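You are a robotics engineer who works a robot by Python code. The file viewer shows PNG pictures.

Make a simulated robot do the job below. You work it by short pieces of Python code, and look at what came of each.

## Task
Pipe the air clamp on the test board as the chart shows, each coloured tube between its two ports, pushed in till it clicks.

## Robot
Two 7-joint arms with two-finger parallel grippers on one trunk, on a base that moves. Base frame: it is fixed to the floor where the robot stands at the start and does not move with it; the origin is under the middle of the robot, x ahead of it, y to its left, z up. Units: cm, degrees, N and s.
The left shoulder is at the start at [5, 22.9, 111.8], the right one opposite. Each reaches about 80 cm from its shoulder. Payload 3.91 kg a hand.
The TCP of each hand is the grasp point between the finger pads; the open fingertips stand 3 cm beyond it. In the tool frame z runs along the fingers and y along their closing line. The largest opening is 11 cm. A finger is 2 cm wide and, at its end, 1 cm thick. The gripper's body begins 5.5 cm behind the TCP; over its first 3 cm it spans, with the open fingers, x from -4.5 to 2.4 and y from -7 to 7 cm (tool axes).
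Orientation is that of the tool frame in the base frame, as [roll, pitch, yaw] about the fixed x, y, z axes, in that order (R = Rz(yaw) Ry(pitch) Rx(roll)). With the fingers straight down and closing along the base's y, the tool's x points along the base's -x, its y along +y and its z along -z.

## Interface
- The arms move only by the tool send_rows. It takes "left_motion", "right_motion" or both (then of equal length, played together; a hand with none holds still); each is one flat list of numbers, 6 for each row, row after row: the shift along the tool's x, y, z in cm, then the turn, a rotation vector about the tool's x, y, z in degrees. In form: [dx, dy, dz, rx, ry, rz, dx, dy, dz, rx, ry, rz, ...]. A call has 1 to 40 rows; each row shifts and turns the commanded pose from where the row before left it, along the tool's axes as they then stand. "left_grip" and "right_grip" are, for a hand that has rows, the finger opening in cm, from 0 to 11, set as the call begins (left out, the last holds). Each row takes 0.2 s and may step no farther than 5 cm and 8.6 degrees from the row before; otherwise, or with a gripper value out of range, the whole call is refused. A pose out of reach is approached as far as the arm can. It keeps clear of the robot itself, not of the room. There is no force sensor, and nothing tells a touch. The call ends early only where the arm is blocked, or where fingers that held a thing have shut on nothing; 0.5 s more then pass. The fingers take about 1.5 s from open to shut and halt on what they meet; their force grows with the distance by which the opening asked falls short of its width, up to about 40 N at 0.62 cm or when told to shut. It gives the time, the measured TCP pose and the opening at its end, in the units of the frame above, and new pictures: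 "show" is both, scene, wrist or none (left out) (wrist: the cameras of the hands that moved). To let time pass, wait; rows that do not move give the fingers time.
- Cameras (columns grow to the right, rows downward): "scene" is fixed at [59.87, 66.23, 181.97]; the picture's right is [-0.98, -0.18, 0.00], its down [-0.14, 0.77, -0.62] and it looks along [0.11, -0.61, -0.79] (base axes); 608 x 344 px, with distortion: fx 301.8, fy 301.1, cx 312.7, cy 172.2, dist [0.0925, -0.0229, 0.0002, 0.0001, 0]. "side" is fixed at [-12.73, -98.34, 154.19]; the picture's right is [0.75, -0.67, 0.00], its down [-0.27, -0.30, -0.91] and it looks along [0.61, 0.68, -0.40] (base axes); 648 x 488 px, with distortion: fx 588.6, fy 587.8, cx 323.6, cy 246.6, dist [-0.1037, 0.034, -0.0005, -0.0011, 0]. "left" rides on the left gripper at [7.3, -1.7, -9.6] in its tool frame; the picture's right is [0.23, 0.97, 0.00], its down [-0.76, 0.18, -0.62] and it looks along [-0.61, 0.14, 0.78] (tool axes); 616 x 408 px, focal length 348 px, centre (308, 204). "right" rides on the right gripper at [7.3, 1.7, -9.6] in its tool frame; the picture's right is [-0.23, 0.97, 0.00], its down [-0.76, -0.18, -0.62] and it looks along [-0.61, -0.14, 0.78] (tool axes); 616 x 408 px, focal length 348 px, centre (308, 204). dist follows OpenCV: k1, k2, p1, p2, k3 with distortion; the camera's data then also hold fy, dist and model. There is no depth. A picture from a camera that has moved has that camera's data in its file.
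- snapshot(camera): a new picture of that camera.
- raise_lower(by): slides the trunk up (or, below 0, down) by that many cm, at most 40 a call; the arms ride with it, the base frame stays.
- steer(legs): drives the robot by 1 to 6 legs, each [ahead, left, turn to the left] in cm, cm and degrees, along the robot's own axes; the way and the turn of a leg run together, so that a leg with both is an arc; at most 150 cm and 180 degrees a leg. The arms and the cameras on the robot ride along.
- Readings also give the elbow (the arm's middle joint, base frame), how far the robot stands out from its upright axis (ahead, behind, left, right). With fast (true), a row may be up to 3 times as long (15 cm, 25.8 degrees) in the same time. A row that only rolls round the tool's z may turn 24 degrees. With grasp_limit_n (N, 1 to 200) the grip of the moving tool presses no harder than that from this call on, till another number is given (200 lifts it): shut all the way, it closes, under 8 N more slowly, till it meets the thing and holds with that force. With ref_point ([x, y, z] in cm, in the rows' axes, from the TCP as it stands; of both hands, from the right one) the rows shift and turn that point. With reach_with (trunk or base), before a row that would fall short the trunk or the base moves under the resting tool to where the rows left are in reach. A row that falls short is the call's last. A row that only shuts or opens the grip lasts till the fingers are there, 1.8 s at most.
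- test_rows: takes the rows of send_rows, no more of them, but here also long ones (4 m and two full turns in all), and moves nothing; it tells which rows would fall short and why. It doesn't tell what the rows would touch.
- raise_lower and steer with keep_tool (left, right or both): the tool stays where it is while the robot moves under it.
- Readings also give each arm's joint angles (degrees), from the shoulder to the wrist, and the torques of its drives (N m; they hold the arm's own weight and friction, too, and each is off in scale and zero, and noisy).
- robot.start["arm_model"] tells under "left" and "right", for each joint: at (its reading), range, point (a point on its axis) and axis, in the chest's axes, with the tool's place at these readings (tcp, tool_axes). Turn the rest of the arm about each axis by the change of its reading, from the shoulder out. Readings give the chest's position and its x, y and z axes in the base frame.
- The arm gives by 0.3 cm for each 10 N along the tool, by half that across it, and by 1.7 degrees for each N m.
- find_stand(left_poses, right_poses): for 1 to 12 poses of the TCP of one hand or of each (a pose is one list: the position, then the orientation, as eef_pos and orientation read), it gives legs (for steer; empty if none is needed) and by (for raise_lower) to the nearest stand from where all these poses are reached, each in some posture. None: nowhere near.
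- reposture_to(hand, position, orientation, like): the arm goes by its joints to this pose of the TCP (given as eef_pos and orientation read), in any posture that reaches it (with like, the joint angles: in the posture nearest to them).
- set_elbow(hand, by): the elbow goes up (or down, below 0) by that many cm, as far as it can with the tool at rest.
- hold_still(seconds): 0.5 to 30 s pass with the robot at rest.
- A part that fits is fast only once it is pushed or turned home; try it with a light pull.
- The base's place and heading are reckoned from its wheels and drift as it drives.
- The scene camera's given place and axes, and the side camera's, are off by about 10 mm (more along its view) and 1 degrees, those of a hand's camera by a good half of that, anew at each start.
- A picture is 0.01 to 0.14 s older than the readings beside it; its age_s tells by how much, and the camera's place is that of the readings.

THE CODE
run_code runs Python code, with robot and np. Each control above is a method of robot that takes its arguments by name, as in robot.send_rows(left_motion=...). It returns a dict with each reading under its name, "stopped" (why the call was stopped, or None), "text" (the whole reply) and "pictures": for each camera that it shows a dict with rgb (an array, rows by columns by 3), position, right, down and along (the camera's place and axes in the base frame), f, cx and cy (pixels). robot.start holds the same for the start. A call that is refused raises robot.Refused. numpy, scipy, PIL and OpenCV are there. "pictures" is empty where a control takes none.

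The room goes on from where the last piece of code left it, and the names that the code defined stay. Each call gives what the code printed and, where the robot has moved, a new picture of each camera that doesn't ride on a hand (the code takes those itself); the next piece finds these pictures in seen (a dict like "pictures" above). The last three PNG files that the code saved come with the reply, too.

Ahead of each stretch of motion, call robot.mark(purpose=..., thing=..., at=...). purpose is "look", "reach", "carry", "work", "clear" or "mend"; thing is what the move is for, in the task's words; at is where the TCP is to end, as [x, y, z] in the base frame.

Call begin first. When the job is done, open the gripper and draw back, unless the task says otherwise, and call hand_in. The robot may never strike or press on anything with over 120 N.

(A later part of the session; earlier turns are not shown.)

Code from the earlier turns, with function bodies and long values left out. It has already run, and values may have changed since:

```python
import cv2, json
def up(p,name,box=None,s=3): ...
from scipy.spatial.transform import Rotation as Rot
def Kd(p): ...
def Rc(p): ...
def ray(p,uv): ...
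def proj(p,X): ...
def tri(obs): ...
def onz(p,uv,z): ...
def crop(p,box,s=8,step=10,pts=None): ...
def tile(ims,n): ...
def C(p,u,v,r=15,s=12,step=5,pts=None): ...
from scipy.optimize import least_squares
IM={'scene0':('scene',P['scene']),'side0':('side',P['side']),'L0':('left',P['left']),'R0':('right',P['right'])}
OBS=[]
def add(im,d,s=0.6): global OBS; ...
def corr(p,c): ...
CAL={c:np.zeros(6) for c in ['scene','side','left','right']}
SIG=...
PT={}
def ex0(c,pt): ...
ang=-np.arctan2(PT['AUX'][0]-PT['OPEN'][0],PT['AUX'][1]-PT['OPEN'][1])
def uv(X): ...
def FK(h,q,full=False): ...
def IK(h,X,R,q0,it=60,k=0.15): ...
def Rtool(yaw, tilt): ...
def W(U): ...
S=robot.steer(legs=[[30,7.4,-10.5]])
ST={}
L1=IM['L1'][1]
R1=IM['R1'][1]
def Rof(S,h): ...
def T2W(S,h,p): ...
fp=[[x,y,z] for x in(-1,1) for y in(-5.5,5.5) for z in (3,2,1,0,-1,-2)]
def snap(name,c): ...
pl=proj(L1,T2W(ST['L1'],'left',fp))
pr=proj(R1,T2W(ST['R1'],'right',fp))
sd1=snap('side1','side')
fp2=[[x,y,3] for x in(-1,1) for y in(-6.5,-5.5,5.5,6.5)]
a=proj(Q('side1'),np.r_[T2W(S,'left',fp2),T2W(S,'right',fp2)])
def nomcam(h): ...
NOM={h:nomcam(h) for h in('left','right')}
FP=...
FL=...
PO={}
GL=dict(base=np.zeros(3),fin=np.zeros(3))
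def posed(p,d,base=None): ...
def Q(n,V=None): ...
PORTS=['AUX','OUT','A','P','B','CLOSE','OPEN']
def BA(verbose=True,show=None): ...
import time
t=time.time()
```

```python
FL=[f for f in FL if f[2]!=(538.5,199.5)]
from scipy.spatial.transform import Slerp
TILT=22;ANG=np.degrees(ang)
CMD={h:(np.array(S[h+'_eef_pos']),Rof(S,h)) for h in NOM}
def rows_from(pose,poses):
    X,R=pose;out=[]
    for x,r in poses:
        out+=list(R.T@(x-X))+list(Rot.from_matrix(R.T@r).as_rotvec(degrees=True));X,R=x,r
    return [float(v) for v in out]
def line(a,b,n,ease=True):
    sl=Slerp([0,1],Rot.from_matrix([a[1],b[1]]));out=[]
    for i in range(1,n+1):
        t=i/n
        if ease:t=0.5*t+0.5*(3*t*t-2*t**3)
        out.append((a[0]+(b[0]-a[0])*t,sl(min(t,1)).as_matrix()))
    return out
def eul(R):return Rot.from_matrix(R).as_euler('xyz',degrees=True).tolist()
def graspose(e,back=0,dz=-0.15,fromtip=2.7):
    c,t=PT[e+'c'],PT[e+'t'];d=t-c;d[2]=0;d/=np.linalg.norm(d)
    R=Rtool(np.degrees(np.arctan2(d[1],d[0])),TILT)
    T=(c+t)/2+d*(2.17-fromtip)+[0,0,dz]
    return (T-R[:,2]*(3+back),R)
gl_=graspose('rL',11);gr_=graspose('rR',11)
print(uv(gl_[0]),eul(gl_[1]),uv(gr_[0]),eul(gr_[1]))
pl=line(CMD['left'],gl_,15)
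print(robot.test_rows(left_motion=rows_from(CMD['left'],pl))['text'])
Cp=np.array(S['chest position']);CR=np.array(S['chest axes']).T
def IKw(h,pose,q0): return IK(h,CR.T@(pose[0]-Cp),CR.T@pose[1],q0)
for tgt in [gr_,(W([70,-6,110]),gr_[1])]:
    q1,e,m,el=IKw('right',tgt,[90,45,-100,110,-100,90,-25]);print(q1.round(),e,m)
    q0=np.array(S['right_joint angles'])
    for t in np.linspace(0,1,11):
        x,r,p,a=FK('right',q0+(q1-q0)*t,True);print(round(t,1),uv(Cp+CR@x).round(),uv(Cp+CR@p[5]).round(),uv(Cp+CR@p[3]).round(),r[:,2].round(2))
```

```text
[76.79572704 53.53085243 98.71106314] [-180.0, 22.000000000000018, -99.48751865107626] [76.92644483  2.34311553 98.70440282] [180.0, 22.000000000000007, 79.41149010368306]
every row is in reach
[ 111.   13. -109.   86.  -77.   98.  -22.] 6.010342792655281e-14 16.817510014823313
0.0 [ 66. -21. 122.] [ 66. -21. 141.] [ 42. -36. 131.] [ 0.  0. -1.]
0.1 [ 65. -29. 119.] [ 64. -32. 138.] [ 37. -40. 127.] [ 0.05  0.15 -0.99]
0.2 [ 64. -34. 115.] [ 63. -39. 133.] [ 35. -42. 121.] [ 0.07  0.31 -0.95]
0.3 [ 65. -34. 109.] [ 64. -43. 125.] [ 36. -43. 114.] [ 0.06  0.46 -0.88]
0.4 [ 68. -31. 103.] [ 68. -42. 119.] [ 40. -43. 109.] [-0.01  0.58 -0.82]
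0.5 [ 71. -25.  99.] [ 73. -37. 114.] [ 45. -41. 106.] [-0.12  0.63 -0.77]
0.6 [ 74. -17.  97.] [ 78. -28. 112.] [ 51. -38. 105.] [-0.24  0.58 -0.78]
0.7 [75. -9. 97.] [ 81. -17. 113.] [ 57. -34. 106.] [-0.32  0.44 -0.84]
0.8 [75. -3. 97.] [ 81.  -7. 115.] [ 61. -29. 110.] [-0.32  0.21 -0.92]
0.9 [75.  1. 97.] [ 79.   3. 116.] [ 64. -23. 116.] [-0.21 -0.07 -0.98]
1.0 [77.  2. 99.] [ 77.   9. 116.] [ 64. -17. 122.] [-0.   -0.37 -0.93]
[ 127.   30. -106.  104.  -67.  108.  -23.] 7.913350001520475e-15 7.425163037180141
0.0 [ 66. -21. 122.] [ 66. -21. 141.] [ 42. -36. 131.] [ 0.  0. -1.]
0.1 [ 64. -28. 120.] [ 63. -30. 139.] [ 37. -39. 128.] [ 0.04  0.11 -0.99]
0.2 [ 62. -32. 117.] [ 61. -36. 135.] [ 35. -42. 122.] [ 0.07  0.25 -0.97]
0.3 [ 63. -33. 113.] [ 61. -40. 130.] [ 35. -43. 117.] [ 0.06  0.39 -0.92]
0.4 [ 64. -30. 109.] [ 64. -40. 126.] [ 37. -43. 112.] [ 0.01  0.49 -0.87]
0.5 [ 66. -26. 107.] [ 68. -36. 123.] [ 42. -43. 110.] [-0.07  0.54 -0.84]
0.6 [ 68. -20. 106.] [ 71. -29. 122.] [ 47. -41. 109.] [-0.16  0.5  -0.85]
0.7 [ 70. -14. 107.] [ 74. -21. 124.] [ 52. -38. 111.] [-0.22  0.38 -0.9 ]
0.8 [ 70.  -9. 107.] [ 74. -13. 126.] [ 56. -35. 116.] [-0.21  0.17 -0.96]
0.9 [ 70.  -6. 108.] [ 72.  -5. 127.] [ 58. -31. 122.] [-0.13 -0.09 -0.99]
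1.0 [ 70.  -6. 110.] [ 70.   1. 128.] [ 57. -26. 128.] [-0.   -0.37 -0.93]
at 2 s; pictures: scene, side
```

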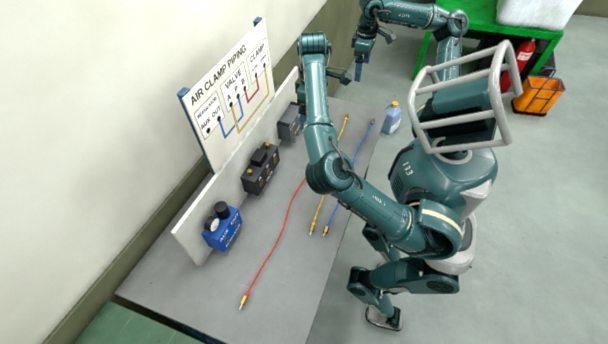

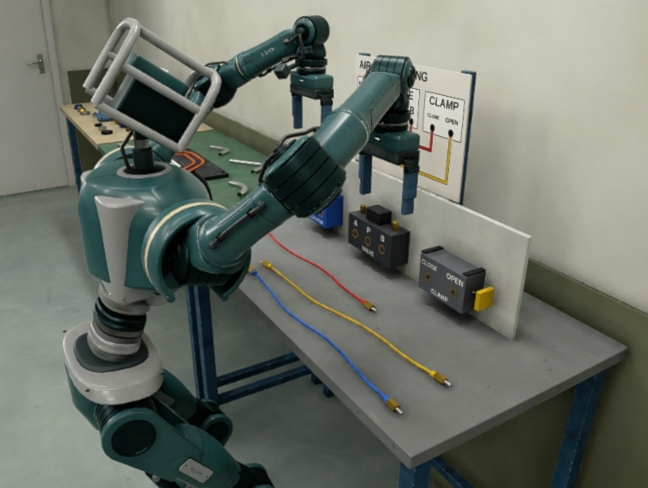

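```python
cnt=[1]
def go(left=None,right=None,lg=None,rg=None,show='wrist',quiet=False,**kw):
    global S
    a=dict(kw);ps={}
    n=max(len(left or []),len(right or []))
    for h,p,g in(('left',left,lg),('right',right,rg)):
        if p:
            p=list(p)+[p[-1]]*(n-len(p));ps[h]=p
            a[h+'_motion']=rows_from(CMD[h],p)
            if g is not None:a[h+'_grip']=g
    if show:a['show']=show
    S=robot.send_rows(**a);cnt[0]+=1
    for c,p in S['pictures'].items():
        nm={'left':'L','right':'R'}.get(c,c)+str(cnt[0]);IM[nm]=(c,p);ST[nm]=S
    for h in ps:CMD[h]=ps[h][-1]
    print('#',cnt[0],'t',S['t'],'stopped',S['stopped'])
    if S['stopped']:print(S['text'])
    for h in ps:rep(h)
def rep(h):
    X=np.array(S[h+'_eef_pos'])
    print(h,'uv',uv(X).round(2),'err',uv(X-CMD[h][0]).round(2),uv(Rot.from_matrix(Rof(S,h)@CMD[h][1].T).as_rotvec(degrees=True)).round(2),'w',S[h+'_gripper_width'],'q',S[h+'_joint angles'],'tq',S[h+'_joint torques'],'chest',S['chest position'][2])
def mark(p,t,X):robot.mark(purpose=p,thing=t,at=[round(float(v),1) for v in X])
mark('reach','red tube, left fitting',gl_[0])
go(left=pl,lg=4)
p=IM['L2'][1];R=Rof(S,'left');print((p['position']-S['left_eef_pos'])@R,(R.T@Rc(p)).T.round(4))
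if not S['stopped']:
    tg=graspose('rR',13);tg=(tg[0]+W([-2,0,0]),tg[1])
    mark('reach','red tube, right fitting',tg[0])
    S=robot.reposture_to(hand='right',position=tg[0].tolist(),orientation=eul(tg[1]),like=[108,13,-109,90,-77,100,-22]);CMD['right']=tg;print(S['text']);rep('right')
    snap('R2','right')
    crop(IM['R2'][1],(0,0,616,408),2,50).save('b.png')
crop(IM['L2'][1],(0,0,616,408),2,50).save('a.png')
```

```text
# 2 t 6.0 stopped None
left uv [77.02 53.67 99.11] err [0.23 0.14 0.4 ] [-0.2   0.09  0.22] w 4.03 q [121.6, 58.4, -124.5, 93.7, -93.2, 93.7, -59.2] tq [13.63, -5.64, 6.59, -0.71, -0.32, 0.34, 0.1] chest 111.79
[ 7.44510237 -1.63706644 -9.5828474 ] [[ 0.2251  0.9743  0.0016]
 [-0.7601  0.1766 -0.6252]
 [-0.6096  0.1395  0.7804]]
Traceback (most recent call last):
  File "code12", line 30, in <module>
    S=robot.reposture_to(hand='right',position=tg[0].tolist(),orientation=eul(tg[1]),like=[108,13,-109,90,-77,100,-22]);CMD['right']=tg;print(S['text']);rep('right')
Refused: it found no way there; nothing moved
at 6 s; pictures: scene, side
```

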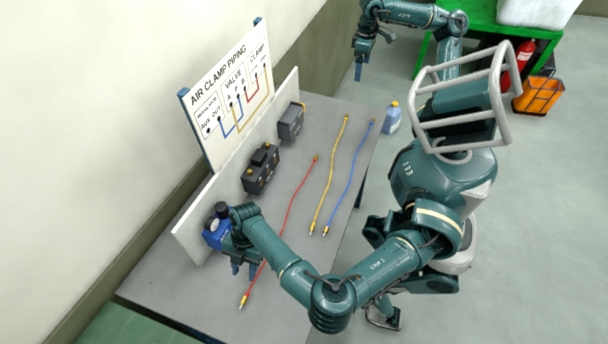

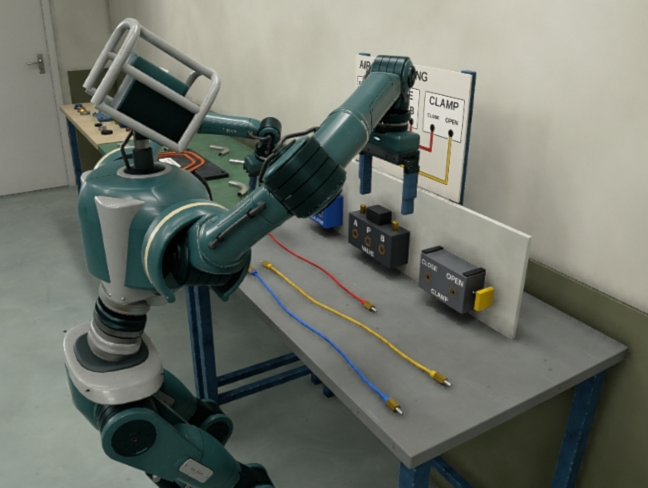

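```python
print(IM['L2'][1]['position']);snap('L2b','left');print(IM['L2b'][1]['position'],IM['L2b'][1]['along'],IM['L2'][1]['along']);snap('R1b','right');print(IM['R1b'][1]['position'],IM['R1'][1]['position'],S['right_eef_pos'],S['chest position'],S['robot x, y, heading'])
q0=np.array(S['right_joint angles']);x0=FK('right',q0)[0]
for U in [(75,3,100.5),(73,0,104),(72,-3,106)]:
    tg=(W(U),gr_[1])
    for seed in [[110,13,-109,90,-77,100,-22],[90,10,-90,90,-90,85,-22],[70,5,-70,90,-100,70,-22],[50,0,-55,90,-110,60,-22]]:
        q1,e,m,el=IK('right',CR.T@(tg[0]-Cp),CR.T@tg[1],seed,k=0)
        xs=np.array([FK('right',q0+(q1-q0)*t)[0] for t in np.linspace(0,1,21)]);d=xs[-1]-x0
        tt=np.clip((xs-x0)@d/(d@d),0,1);print(U,q1.round(),round(e,3),round(m),'dev',np.linalg.norm(xs-x0-tt[:,None]*d,axis=1).max().round(1),'sink',(xs[-1,2]-xs[:,2].min()).round(1))
crop(IM['L2'][1],(0,0,616,408),2,50,proj(Q('L2'),[PT['rLc'],PT['rLt']])).save('a.png')
```

```text
[ 85.58  27.86 105.24]
[ 85.58  27.86 105.24] [-0.0007  0.8672 -0.498 ] [-0.0007  0.8672 -0.498 ]
[ 54.33 -29.88 131.13] [ 54.33 -29.86 131.12] [61.1, -32.98, 121.64] [31.22, 4.83, 111.79] [31.52, 4.75, -10.3]
(75, 3, 100.5) [ 112.   13. -107.   89.  -75.  100.  -19.] 0.0 15 dev 19.5 sink 1.6
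(75, 3, 100.5) [103.  15. -95.  89. -84. 110. -17.] 0.0 5 dev 20.8 sink 2.8
(75, 3, 100.5) [ 98.  15. -88.  89. -89. 115. -17.] 0.0 0 dev 21.7 sink 3.5
(75, 3, 100.5) [ 98.  15. -88.  89. -89. 115. -17.] 0.0 0 dev 21.7 sink 3.5
(73, 0, 104) [ 117.   20. -105.   96.  -72.  103.  -19.] 0.0 12 dev 17.9 sink 2.0
(73, 0, 104) [106.  21. -92.  96. -81. 113. -16.] 0.0 2 dev 19.2 sink 3.2
(73, 0, 104) [104.  21. -90.  96. -82. 115. -16.] 0.0 0 dev 19.4 sink 3.4
(73, 0, 104) [104.  21. -90.  96. -82. 115. -16.] 0.0 0 dev 19.4 sink 3.4
(72, -3, 106) [ 120.   25. -105.  100.  -71.  105.  -20.] 0.0 10 dev 17.1 sink 2.6
(72, -3, 106) [109.  27. -91. 100. -79. 115. -17.] 0.0 0 dev 18.2 sink 3.5
(72, -3, 106) [109.  27. -91. 100. -79. 115. -17.] 0.0 0 dev 18.2 sink 3.5
(72, -3, 106) [109.  27. -91. 100. -79. 115. -17.] 0.0 0 dev 18.2 sink 3.5
at 6 s; pictures: a.png
```

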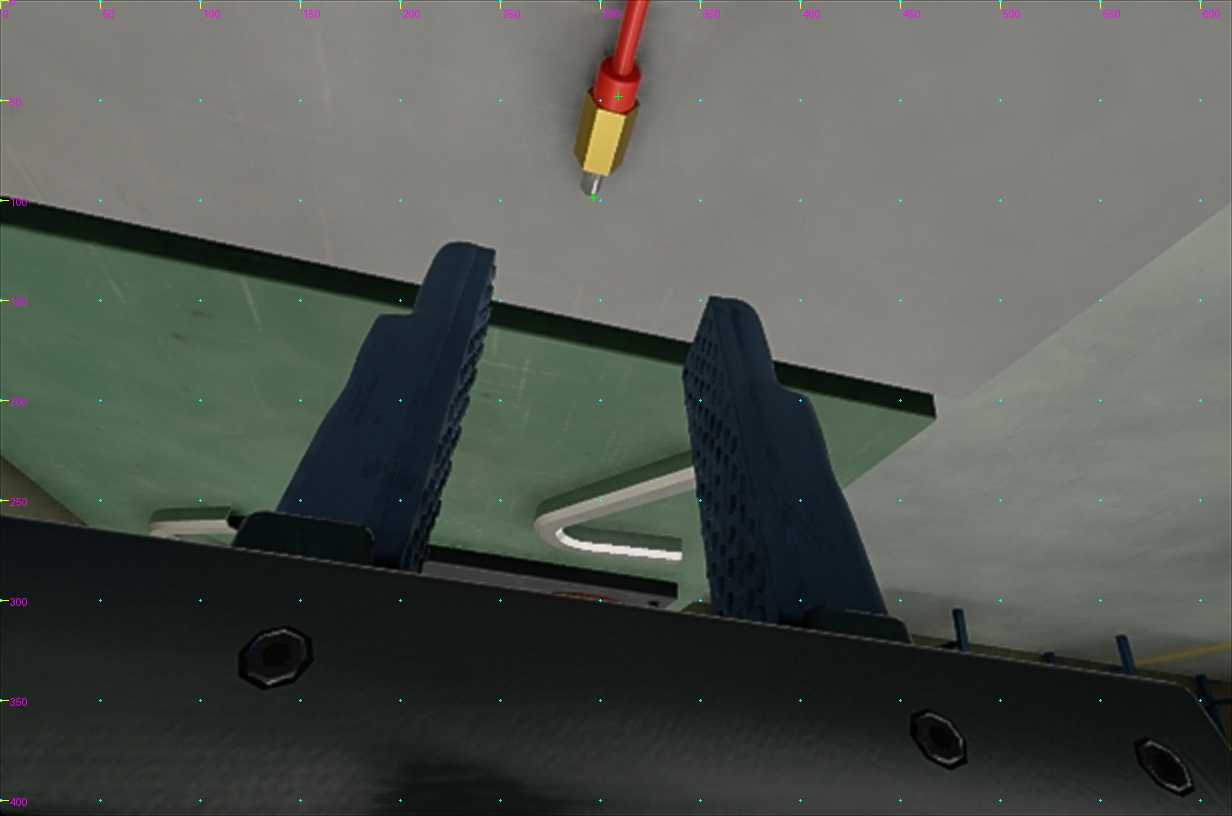

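```python
for U,yaw in [((73,-2,104),-90),((71,-6,106),-80),((70,-12,106),-65),((68,-20,106),-50)]:
    tg=(W(U),Rtool(yaw+ANG,TILT))
    q1,e,m,el=IKw('right',tg,[117,22,-107,96,-72,102,-22])
    mark('reach','red tube, right fitting',tg[0])
    try:
        S=robot.reposture_to(hand='right',position=tg[0].tolist(),orientation=eul(tg[1]),like=q1.tolist());CMD['right']=tg;print(U,S['stopped']);rep('right');break
    except robot.Refused as ex:print(U,q1.round(),ex)
snap('R2','right');crop(IM['R2'][1],(0,0,616,408),2,50).save('b.png')
```

```text
(73, -2, 104) [ 119.   22. -108.   98.  -72.  101.  -20.] it found no way there; nothing moved
(71, -6, 106) [ 123.   32. -107.  108.  -74.  103.  -29.] it found no way there; nothing moved
(70, -12, 106) None
right uv [ 70.15 -12.   105.97] err [ 0.15 -0.   -0.03] [-0.08  0.17 -0.19] w 10.99 q [120.4, 46.1, -101.9, 118.1, -82.6, 105.2, -46.8] tq [9.53, -1.61, 5.67, -1.83, -0.19, 0.35, 0.07] chest 111.8
at 11 s; pictures: scene, side, b.png
```

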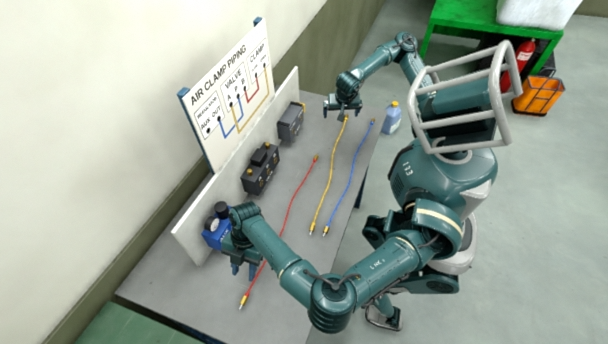

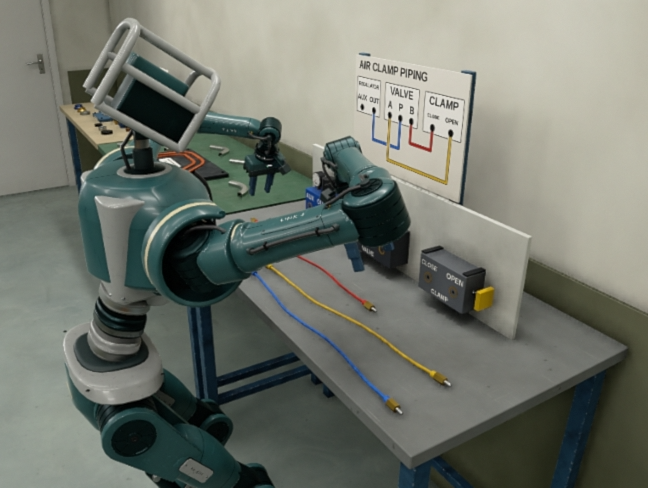

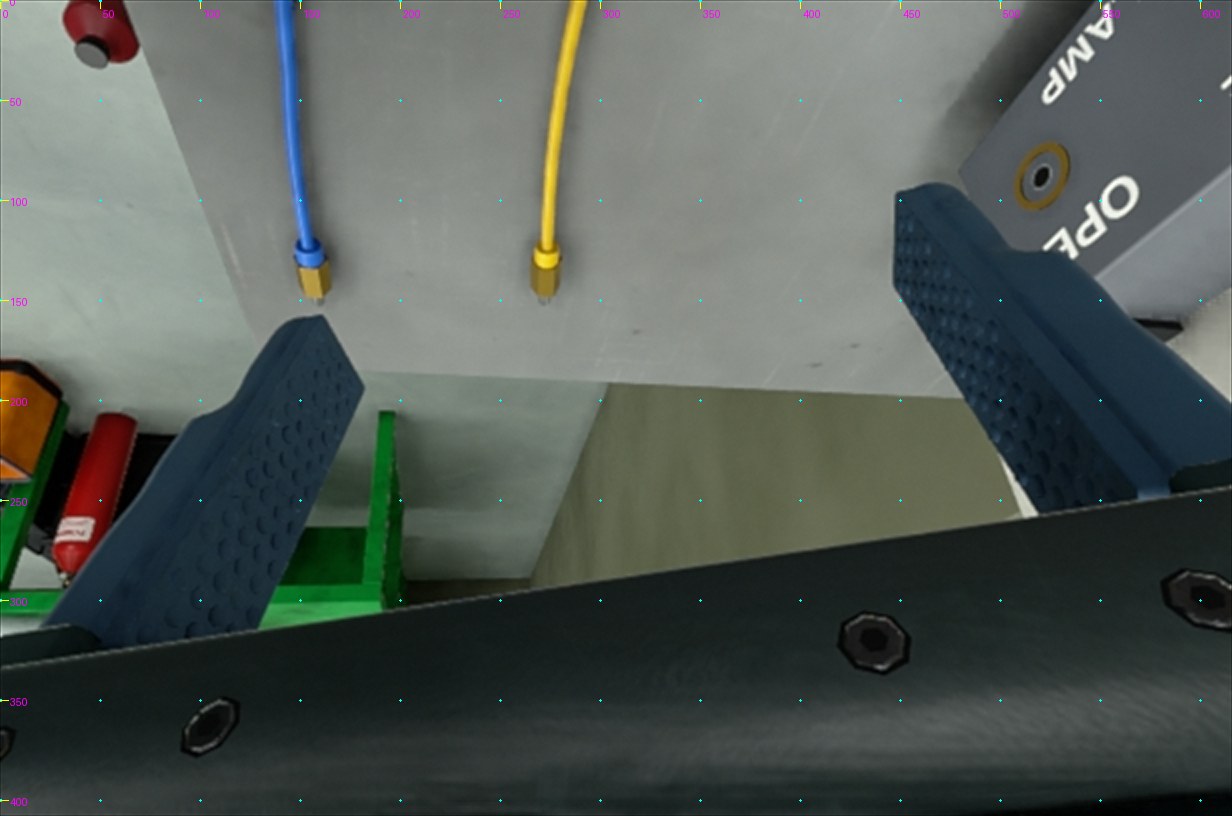

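```python
a=graspose('rL',4);b=graspose('rR',4)
pl=line(CMD['left'],a,8);pr=line(CMD['right'],b,8)
t=robot.test_rows(left_motion=rows_from(CMD['left'],pl),right_motion=rows_from(CMD['right'],pr))['text'];print(t)
if t.startswith('every'):
    mark('reach','red tube, both fittings',b[0]);go(pl,pr,4,4)
    def Cp_(n,k,r=50,s=6,step=10):
        pts=proj(Q(n),[PT[x] for x in k]);m=pts.mean(0);return C(IM[n][1],m[0],m[1],r,s,step,pts)
    tile([Cp_('L3',['rLc','rLt'],60,7),Cp_('R3',['rRc','rRt'],60,7)],2).save('a.png')
    tile([Cp_('L2',['rLc','rLt'],40,8),Cp_('R2',['yRc','yRt'],20,16,5),Cp_('R2',['bRc','bRt'],20,16,5),Cp_('R2',['OPEN'],20,16,5)],2).save('b.png')
```

```text
every row is in reach
# 3 t 13.0 stopped None
left uv [76.75 55.93 92.08] err [ 0.01 -0.22 -0.14] [-0.2   0.09  0.12] w 4.03 q [111.8, 61.4, -123.5, 92.3, -99.4, 86.5, -59.6] tq [13.7, -4.28, 7.2, -0.33, -0.3, 0.29, 0.15] chest 111.84
right uv [76.81 -0.48 92.27] err [-0.12 -0.2   0.06] [-0.1  -0.19 -0.04] w 4.01 q [103.4, 17.3, -111.1, 90.0, -84.6, 94.0, -20.4] tq [12.85, 0.25, 5.36, -0.98, -0.02, 0.41, 0.05] chest 111.84
at 13 s; pictures: scene, side, a.png, b.png
```

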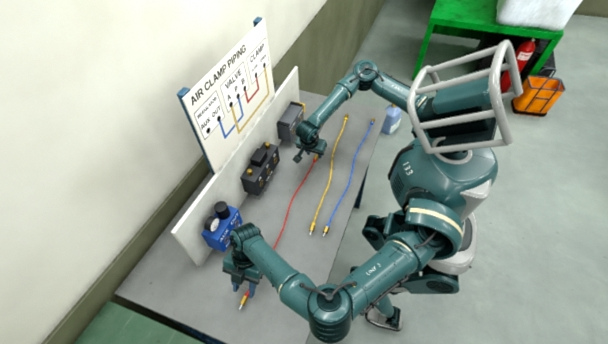

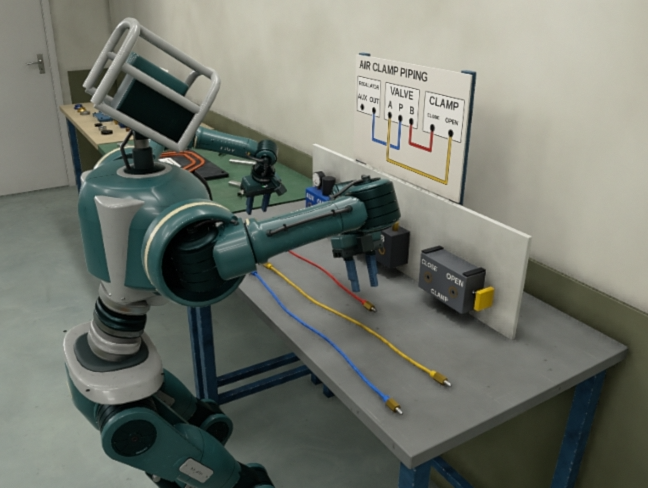

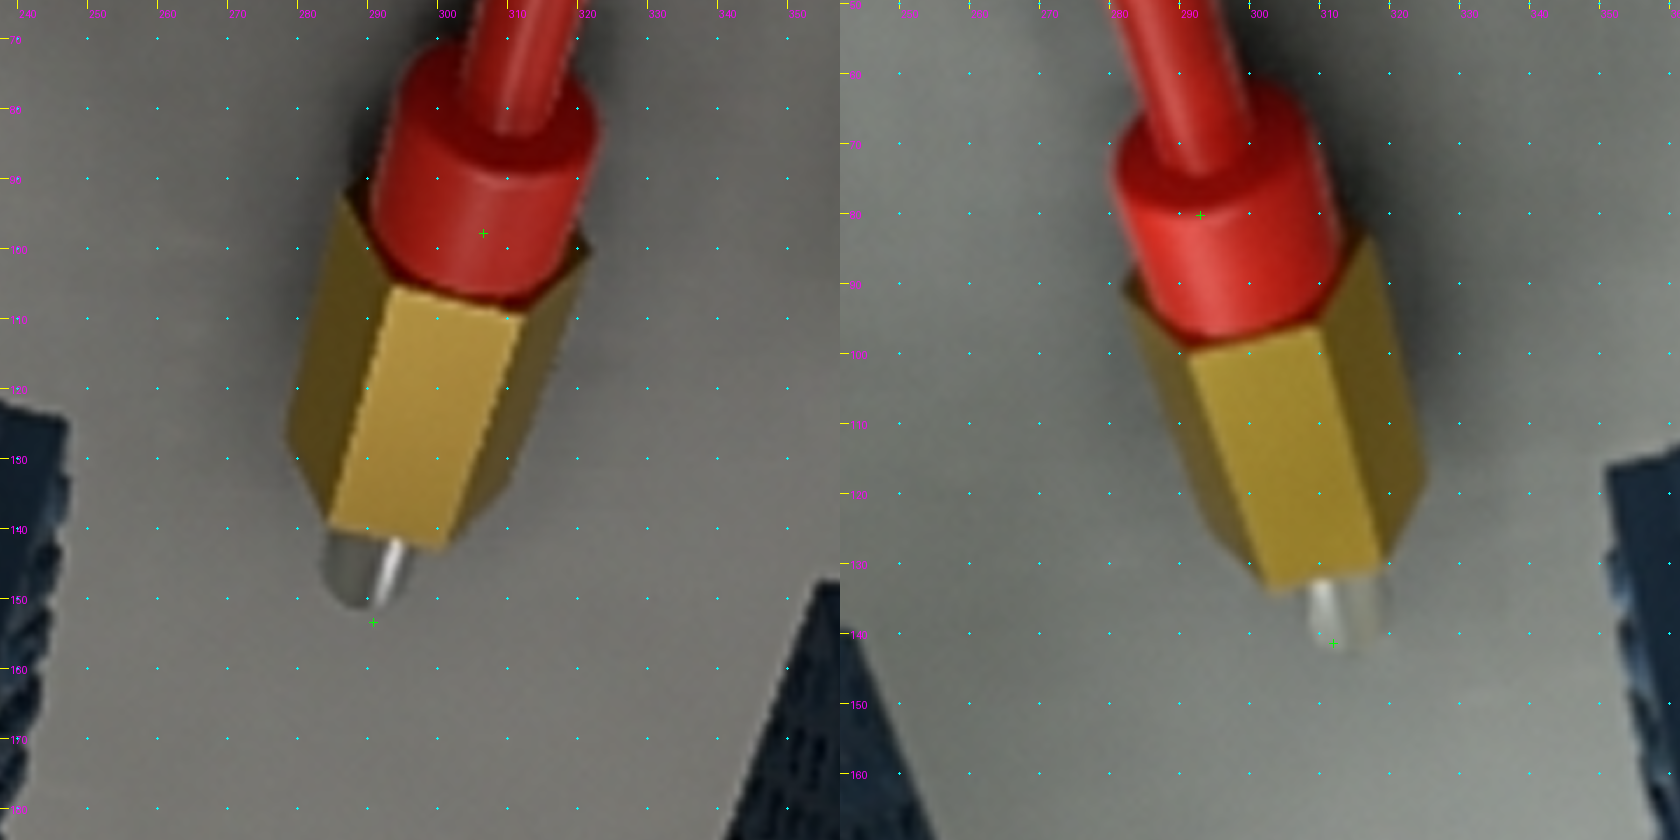

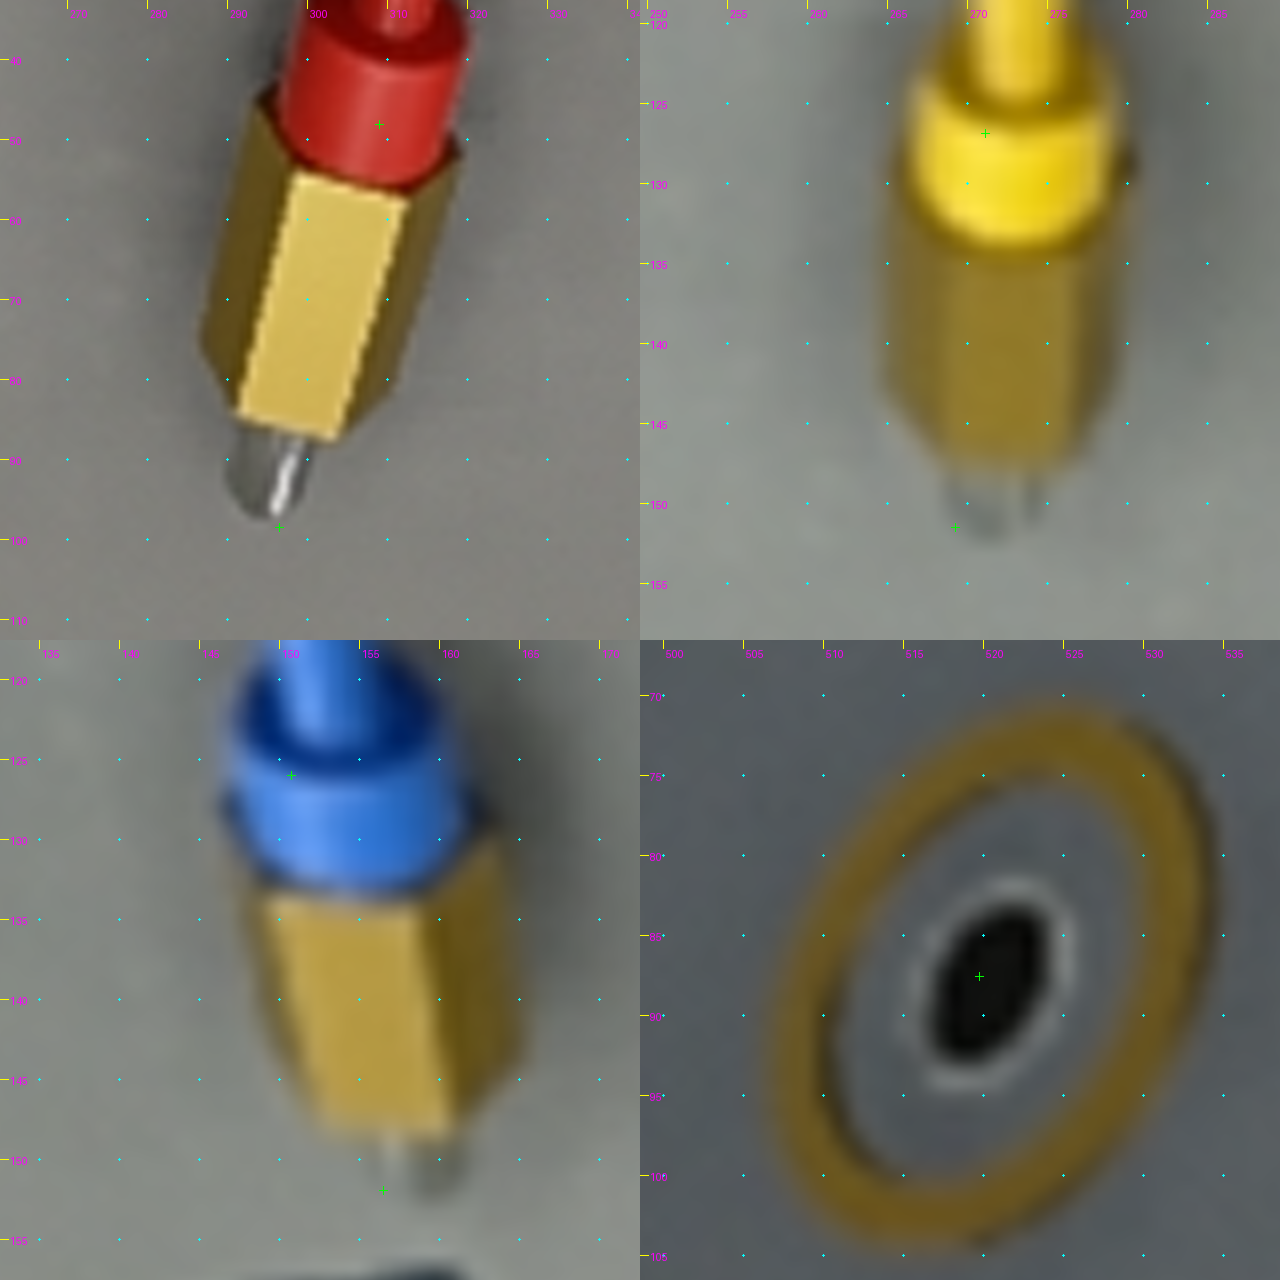

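```python
def unc(n,k,r,s,off=(0,0)):
    m=proj(Q(n),[PT[x] for x in k]).mean(0);x0=np.array([int(m[0])-r,int(m[1])-r])
    return lambda X,Y:tuple(x0+(np.array([X,Y])-off-(s-1)/2)/s)
HN=['rtm','rtp','ftm','ftp','rsm','rsp','fsm','fsp']
def addhex(n,e,f,pts,s=0.5): add(n,{e+k:f(*p) for k,p in zip(HN,pts) if p},s)
addhex('L3','rL',unc('L3',['rLc','rLt'],60,7),[(393,286),(525,315),(328,526),(445,551),(344,192),(592,250),(285,438),(507,487)])
addhex('R3','rR',unc('R3',['rRc','rRt'],60,7,(840,0)),[(1188,353),(1319,324),(1269,593),(1384,569),(1122,289),(1368,230),(1207,528),(1428,479)])
addhex('L2','rL',unc('L2',['rLc','rLt'],40,8),[(296,172),(406,198),(237,415),(338,439),(256,100),(462,152),(200,346),(391,394)])
addhex('R2','yR',unc('R2',['yRc','yRt'],20,16,(640,0)),[None,None,(946,470),(1076,470),None,(1136,165),(880,388),None],0.7)
addhex('R2','bR',unc('R2',['bRc','bRt'],20,16,(0,640)),[(265,895),(412,900),(322,1135),(455,1135),None,(490,830),None,(528,1050)],0.7)
add('R2',{'OPEN':unc('R2',['OPEN'],20,16,(640,640))(990,982)},0.4)
FIT={}
for e in ['rL','rR','yL','yR','bL','bR']:
    d=PT[e+'t']-PT[e+'c'];FIT[e]=np.r_[(PT[e+'c']+d*0.12)[:2],np.degrees(np.arctan2(d[1],d[0]))]
GL['dim']=np.array([2.5,0.85,3.85,0.5]);GL['z']=np.array([85.9])
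def loc(k,dim):
    Lh,Rh,Lt,Lc=dim
    if k=='c':return np.array([-Lc,0,0])
    if k=='t':return np.array([Lt,0,0])
    sg=1 if k[2]=='p' else -1
    return np.array([Lh if k[0]=='f' else 0,sg*Rh*(0.5 if k[1]=='t' else 1),Rh*0.866 if k[1]=='t' else 0])
def fpt(n,fit,gl):
    x,y,a=fit[n[:2]];a=np.radians(a);l=loc(n[2:],gl['dim']);c,s=np.cos(a),np.sin(a)
    return np.array([x+c*l[0]-s*l[1],y+s*l[0]+c*l[1],gl['z'][0]+l[2]])
def camtcp(n):
    h,p=IM[n];U,_,Vt=np.linalg.svd(Rc(p));R=U@Vt@Rc(NOM[h]).T
    return p['position']-R@NOM[h]['position'],R
for n in ['L1','L2','L3','R1','R2','R3']:
    h=IM[n][0];X,R=camtcp(n);s_=ST[n];x,r=FK(h,s_[h+'_joint angles'])
    print(n,'cam-eef',uv(X-s_[h+'_eef_pos']).round(2),Rot.from_matrix(R@Rof(s_,h).T).as_rotvec(degrees=True).round(2),'fk-eef',uv(Cp+CR@x-s_[h+'_eef_pos']).round(2))
PSIG=np.array([.1,.1,.1,.1,.1,.1])
def BA(verbose=True,show=None):
    names=sorted({o[1] for o in OBS});isf=lambda n:n[:2] in FIT
    free=[n for n in names if not isf(n) and sum(o[1]==n for o in OBS)>1]
    for n in free:
        if n not in PT: PT[n]=tri([(Q(o[0]),o[2]) for o in OBS if o[1]==n])[0]
    grp={}
    for o in OBS:
        if o[1] in free or isf(o[1]): grp.setdefault(o[0],[]).append(o)
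    for im in grp:
        if IM[im][0] in NOM:PO.setdefault(im,np.zeros(6))
    D=[CAL,PO,GL,{n:PT[n] for n in free},FIT]
    x0=np.concatenate([v for d in D for v in d.values()])
    def un(x):
        i=0;out=[]
        for d in D:
            e={}
            for k,v in d.items():e[k]=x[i:i+len(v)];i+=len(v)
            out.append(e)
        return out
    def fres(c,gl):
        r=[];fn=gl['fin'];qc={h:corr(NOM[h],c[h]) for h in NOM}
        for h,p,u in FP:r+=list(proj(qc[h],[p[0]*(1+fn[0]),p[1]+np.sign(p[1])*fn[1],p[2]+fn[2]])[0]-u)
        for h,p,u in FL:
            a,b=proj(qc[h],[[p[0]*(1+fn[0]),p[1]+np.sign(p[1])*fn[1],z] for z in(3,-3)]);d=(b-a)/np.linalg.norm(b-a);e=np.array(u)-a;r.append(d[0]*e[1]-d[1]*e[0])
        return np.array(r)
    def ir(im,c,po,gl,pt,fit): return proj(Q(im,(c,po,gl)),[fpt(o[1],fit,gl) if isf(o[1]) else pt[o[1]] for o in grp[im]])-[o[2] for o in grp[im]]
    def f(x):
        c,po,gl,pt,fit=un(x);r=[c[k]/SIG[k] for k in c]+[v/PSIG for v in po.values()]+[gl['base']/[.7,.7,.5],gl['fin']/[.04,.08,.05],fres(c,gl)/0.5]
        for im,os in grp.items():r.append((ir(im,c,po,gl,pt,fit)/np.array([o[3] for o in os])[:,None]).ravel())
        X=np.array([pt[n] for n in PORTS]);r.append((X[:,2]-X[:,2].mean())/0.03);r.append((X[:,0]-np.polyval(np.polyfit(X[:,1],X[:,0],1),X[:,1]))/0.03)
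        return np.concatenate(r)
    s=least_squares(f,x0,loss='soft_l1',f_scale=2,max_nfev=20);c,po,gl,pt,fit=un(s.x);CAL.update(c);PO.update(po);GL.update(gl);PT.update(pt);FIT.update(fit)
    for e in FIT:
        for k in 'ct':PT[e+k]=fpt(e+k,FIT,GL)
    sd=un(np.sqrt(np.diag(np.linalg.pinv(s.jac.T@s.jac))))
    if verbose:
        print('cost',round(s.cost,1),{k:(v.round(2),sd[2][k].round(2)) for k,v in gl.items()},fres(c,gl).round(1))
        for k in c:print(k,c[k].round(2),sd[0][k].round(2))
        for n in free:print(n,uv(pt[n]).round(2),sd[3][n].round(2))
        for e in fit:print(e,uv(np.r_[fit[e][:2],0])[:2].round(2),round(fit[e][2]-ANG,1),sd[4][e].round(2))
        for im in list(grp)[-(show or 99):]:print(im,'rms',np.sqrt((ir(im,c,po,gl,pt,fit)**2).mean()).round(2),po[im].round(2) if im in po else '')
BA()
fq=[[x,y,3] for x in(-1,1) for y in(-2.08,2.08)]
tile([crop(IM['L3'][1],(225,110,375,200),9,10,proj(corr(NOM['left'],CAL['left']),fq)),crop(IM['R3'][1],(225,105,375,195),9,10,proj(corr(NOM['right'],CAL['right']),fq))],1).save('a.png')
snap('side3','side')
crop(IM['side3'][1],(335,245,395,320),14,5,proj(Q('side3'),T2W(S,'right',[[x,y,3] for x in(-1,1) for y in(-2,2,-3,3)]))).save('b.png')
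```

```text
L1 cam-eef [-0.02  0.16  0.11] [-0.02  0.03 -0.03] fk-eef [-0.08 -0.04  0.03]
L2 cam-eef [-0.04 -0.14 -0.03] [ 0.2  -0.04 -0.12] fk-eef [-0.17 -0.18 -0.09]
L3 cam-eef [0.1  0.04 0.1 ] [ 0.21 -0.04 -0.09] fk-eef [0.02 0.09 0.04]
R1 cam-eef [ 0.06  0.16 -0.09] [ 0.04 -0.11 -0.08] fk-eef [-0.14  0.05  0.02]
R2 cam-eef [ 0.09 -0.09 -0.14] [-0.03 -0.02  0.01] fk-eef [-0.21 -0.05  0.04]
R3 cam-eef [0.15 0.08 0.05] [0.21 0.06 0.02] fk-eef [-0.02  0.03  0.08]
cost 23.9 {'base': (array([0.01, 0.24, 0.13]), array([0.17, 0.23, 0.14])), 'fin': (array([-0.04,  0.06, -0.01]), array([0.01, 0.04, 0.05])), 'dim': (array([2.41, 0.84, 3.99, 0.35]), array([0.03, 0.01, 0.11, 0.11])), 'z': (array([85.73]), array([0.14]))} [ 0.   0.3  0.1 -0.1  0.1 -0.   0.1 -0.   0.2 -0.   0.2  0.1 -0.2  0.   0.   0.1  0.2  0.   0.   0.  -0.5 -0.7  0.3  0.1  0.2 -0. ]
scene [-0.22 -0.42 -0.67  0.13 -0.43  0.12] [0.72 0.7  0.43 0.32 0.34 0.27]
side [ 0.7   0.65  1.01 -0.2   0.25 -0.48] [0.45 0.54 0.57 0.2  0.17 0.23]
left [ 0.45 -0.07  0.6   0.26 -0.05  0.01] [0.03 0.04 0.1  0.11 0.11 0.07]
right [ 0.17 -0.05  0.71 -0.86  0.32 -0.03] [0.04 0.04 0.1  0.12 0.14 0.07]
A [89.47 21.35 92.32] [0.1  0.1  0.14]
AUX [89.4  45.68 92.32] [0.13 0.15 0.14]
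B [89.5   9.28 92.33] [0.1  0.08 0.14]
CLOSE [89.55 -8.55 92.33] [0.1  0.11 0.14]
OPEN [ 89.57 -17.02  92.33] [0.1  0.12 0.14]
OUT [89.42 39.3  92.32] [0.12 0.23 0.15]
P [89.48 15.32 92.33] [0.1  0.09 0.14]
rL [76.83 57.36] 90.3 [0.07 0.15 0.33]
rR [77.09 -1.8 ] -90.1 [0.07 0.14 0.38]
yL [66.51 27.41] 97.4 [0.12 0.15 2.11]
yR [ 72.7  -31.38] -84.9 [0.1  0.17 0.99]
bL [61.49 26.17] 90.8 [0.12 0.15 2.  ]
bR [ 60.42 -32.91] -90.6 [0.12 0.17 1.  ]
side0 rms 0.24 
scene0 rms 0.21 
L0 rms 0.21 [-0.01 -0.01 -0.02  0.    0.03 -0.03]
R0 rms 0.28 [ 0.01  0.02  0.03  0.01 -0.03  0.03]
L1 rms 0.25 [ 0.03 -0.06 -0.03 -0.07 -0.01  0.  ]
R1 rms 0.25 [-0.02 -0.04 -0.04 -0.04  0.03  0.01]
L3 rms 0.18 [ 0.03  0.06  0.01  0.01 -0.   -0.  ]
R3 rms 0.19 [ 0.    0.02  0.02 -0.01 -0.   -0.  ]
L2 rms 0.18 [-0.03 -0.02 -0.01 -0.01  0.01  0.  ]
R2 rms 0.28 [-0.02  0.03  0.03  0.01 -0.01 -0.03]
at 13 s; pictures: a.png, b.png
```

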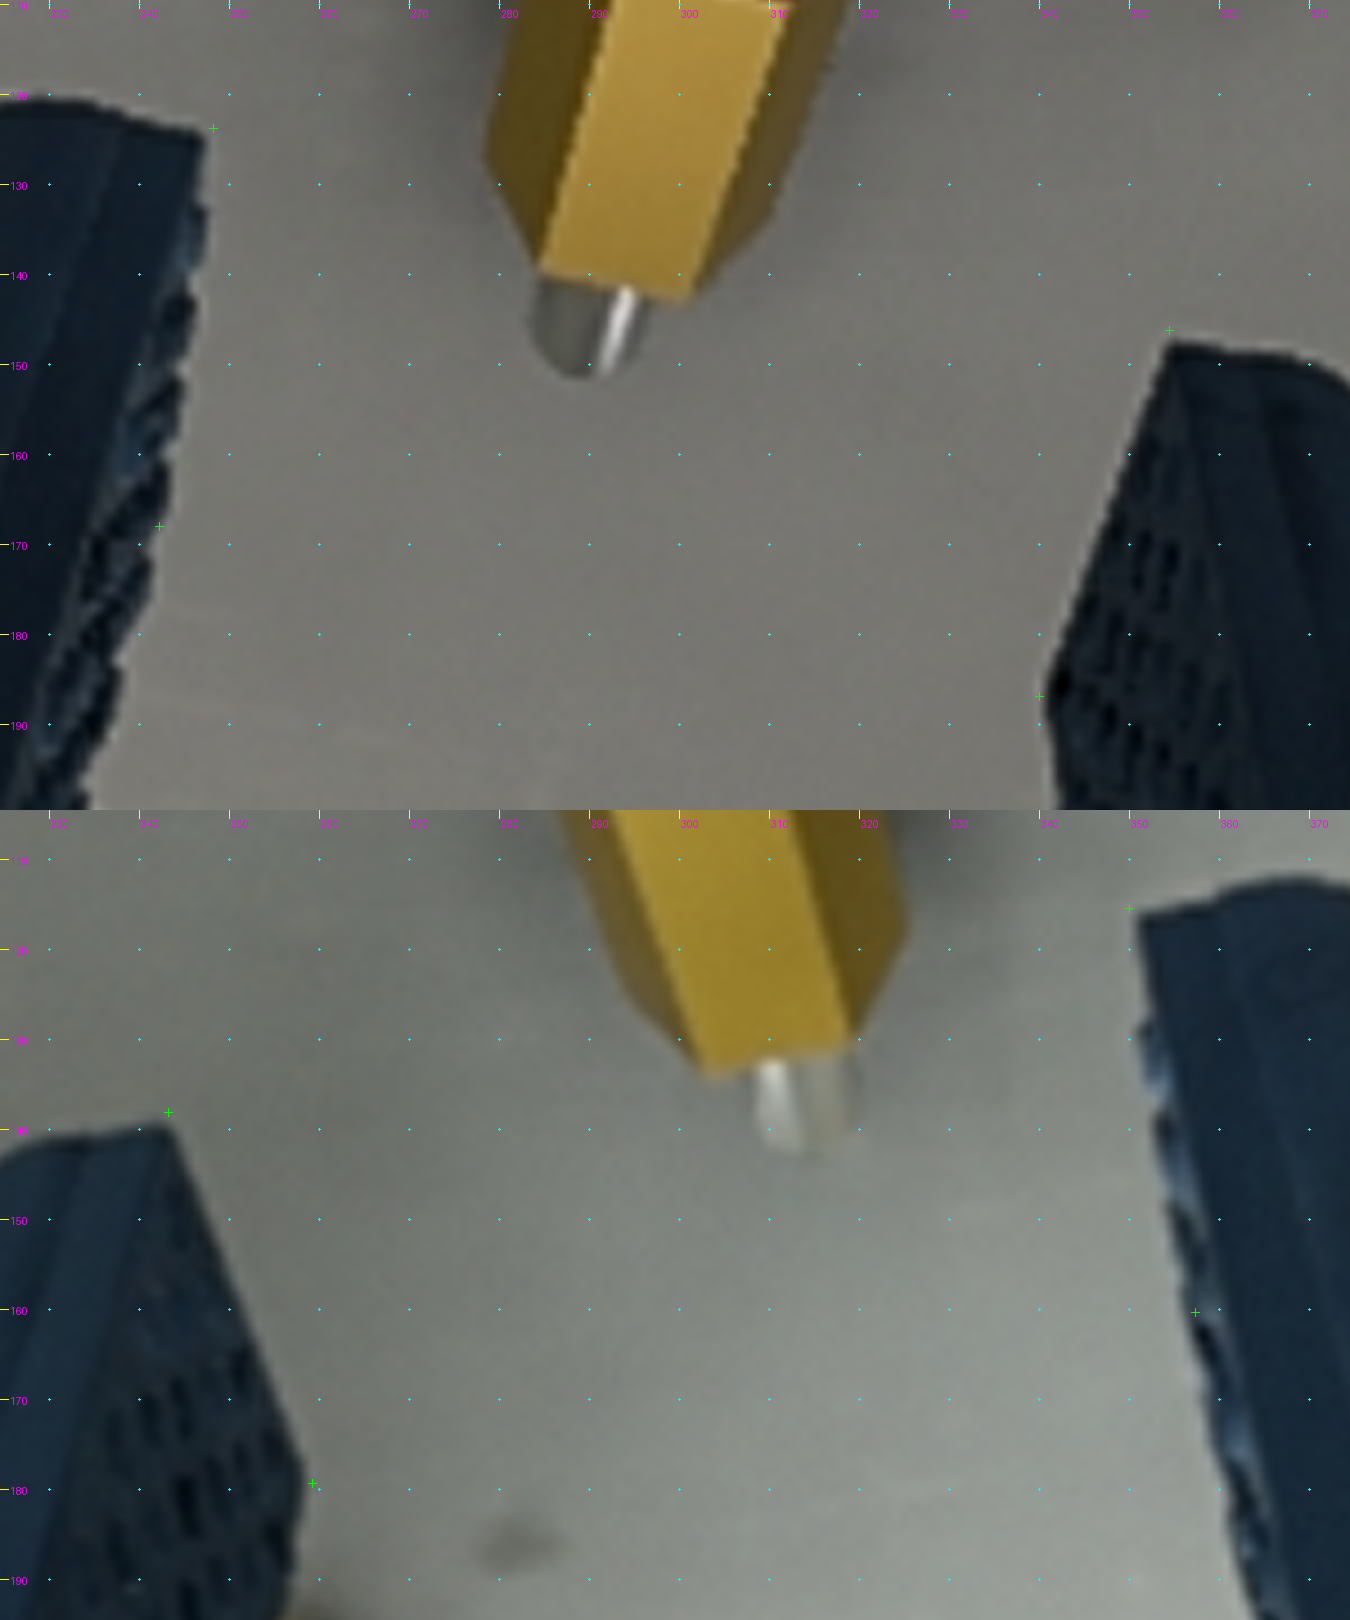

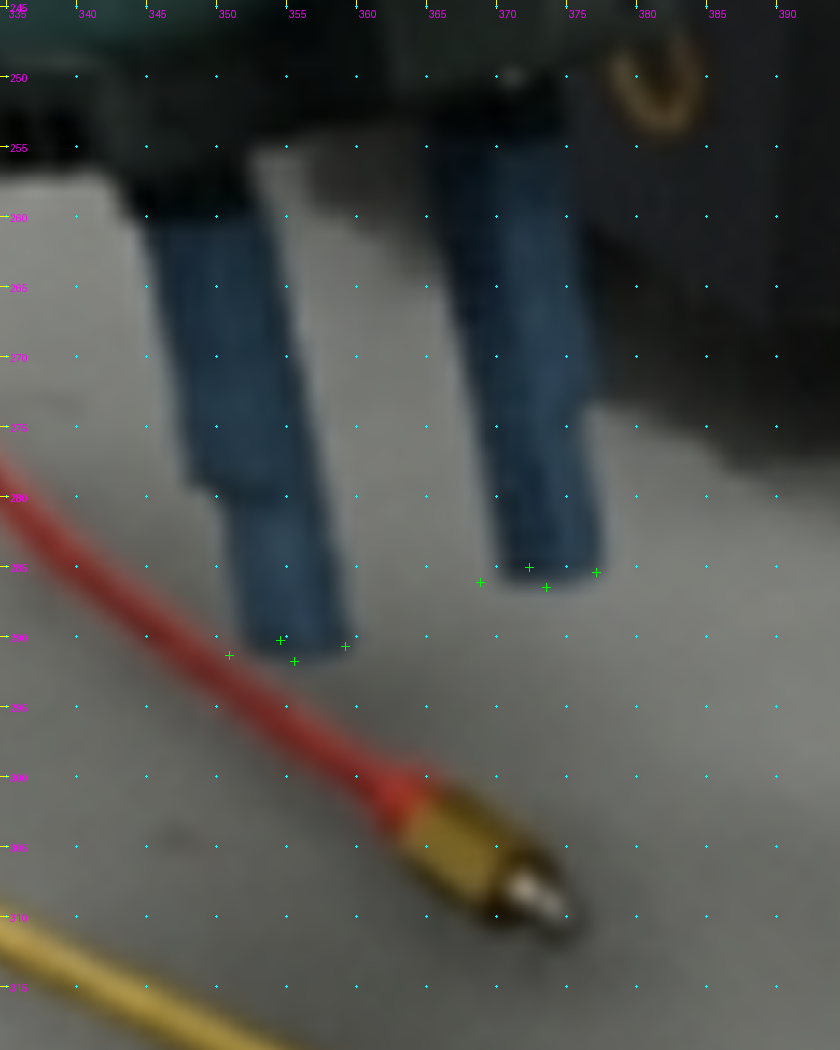

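```python
def graspose(e,back=0,dz=-0.17,xf=1.1):
    x,y,a=FIT[e];d=np.array([np.cos(np.radians(a)),np.sin(np.radians(a)),0]);R=Rtool(a,TILT)
    T=np.array([x,y,GL['z'][0]+dz])+d*xf
    return (T-R[:,2]*(3+back),R)
def fkw(S,h):
    x,r=FK(h,S[h+'_joint angles']);c=Cp.copy()
    if abs(S['chest position'][2]-Cp[2])>0.15:c[2]=S['chest position'][2]
    return c+CR@x,CR@r
def rep(h):
    X=np.array(S[h+'_eef_pos']);n=h[0].upper()+str(cnt[0])
    print(h,'cmd',uv(CMD[h][0]).round(2),'err eef',uv(X-CMD[h][0]).round(2),'fk',uv(fkw(S,h)[0]-CMD[h][0]).round(2),'cam',uv(camtcp(n)[0]-CMD[h][0]).round(2) if n in IM else '','rot',uv(Rot.from_matrix(Rof(S,h)@CMD[h][1].T).as_rotvec(degrees=True)).round(2),'w',S[h+'_gripper_width'],'\n    q',S[h+'_joint angles'],'tq',S[h+'_joint torques'],'chest',S['chest position'])
a=graspose('rL');b=graspose('rR')
mark('reach','red tube, both fittings',b[0]);go(line(CMD['left'],a,5),line(CMD['right'],b,5),3,3)
def hexpts(n,e):return proj(Q(n),[fpt(e+k,FIT,GL) for k in HN])
def both(pl=None,pr=None,box=(225,70,385,230),s=5,name='a.png'):
    k=str(cnt[0]);tile([crop(IM[n][1],box,s,10,p) for n,p in(('L'+k,pl),('R'+k,pr)) if n in IM],2).save(name)
both(hexpts('L4','rL'),hexpts('R4','rR'))
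```

```text
# 4 t 14.4 stopped None
left cmd [76.83 57.34 88.34] err eef [ 0.03 -0.04 -0.05] fk [-0.   -0.12  0.07] cam [ 0.   -0.05 -0.05] rot [-0.1   0.19 -0.12] w 3.03 
    q [107.3, 61.5, -124.8, 90.3, -101.5, 80.9, -60.4] tq [13.02, -4.51, 6.43, -0.45, -0.4, 0.2, 0.09] chest [31.25, 4.85, 111.97]
right cmd [77.09 -1.78 88.34] err eef [ 0.03 -0.05 -0.03] fk [-0.12 -0.07  0.07] cam [ 0.09 -0.11 -0.16] rot [-0.1  -0.09  0.08] w 3.04 
    q [100.3, 18.3, -114.7, 90.1, -87.6, 89.4, -20.4] tq [13.41, 1.17, 5.43, -0.32, -0.17, 0.27, 0.09] chest [31.25, 4.85, 111.97]
at 14 s; pictures: scene, side, a.png
```

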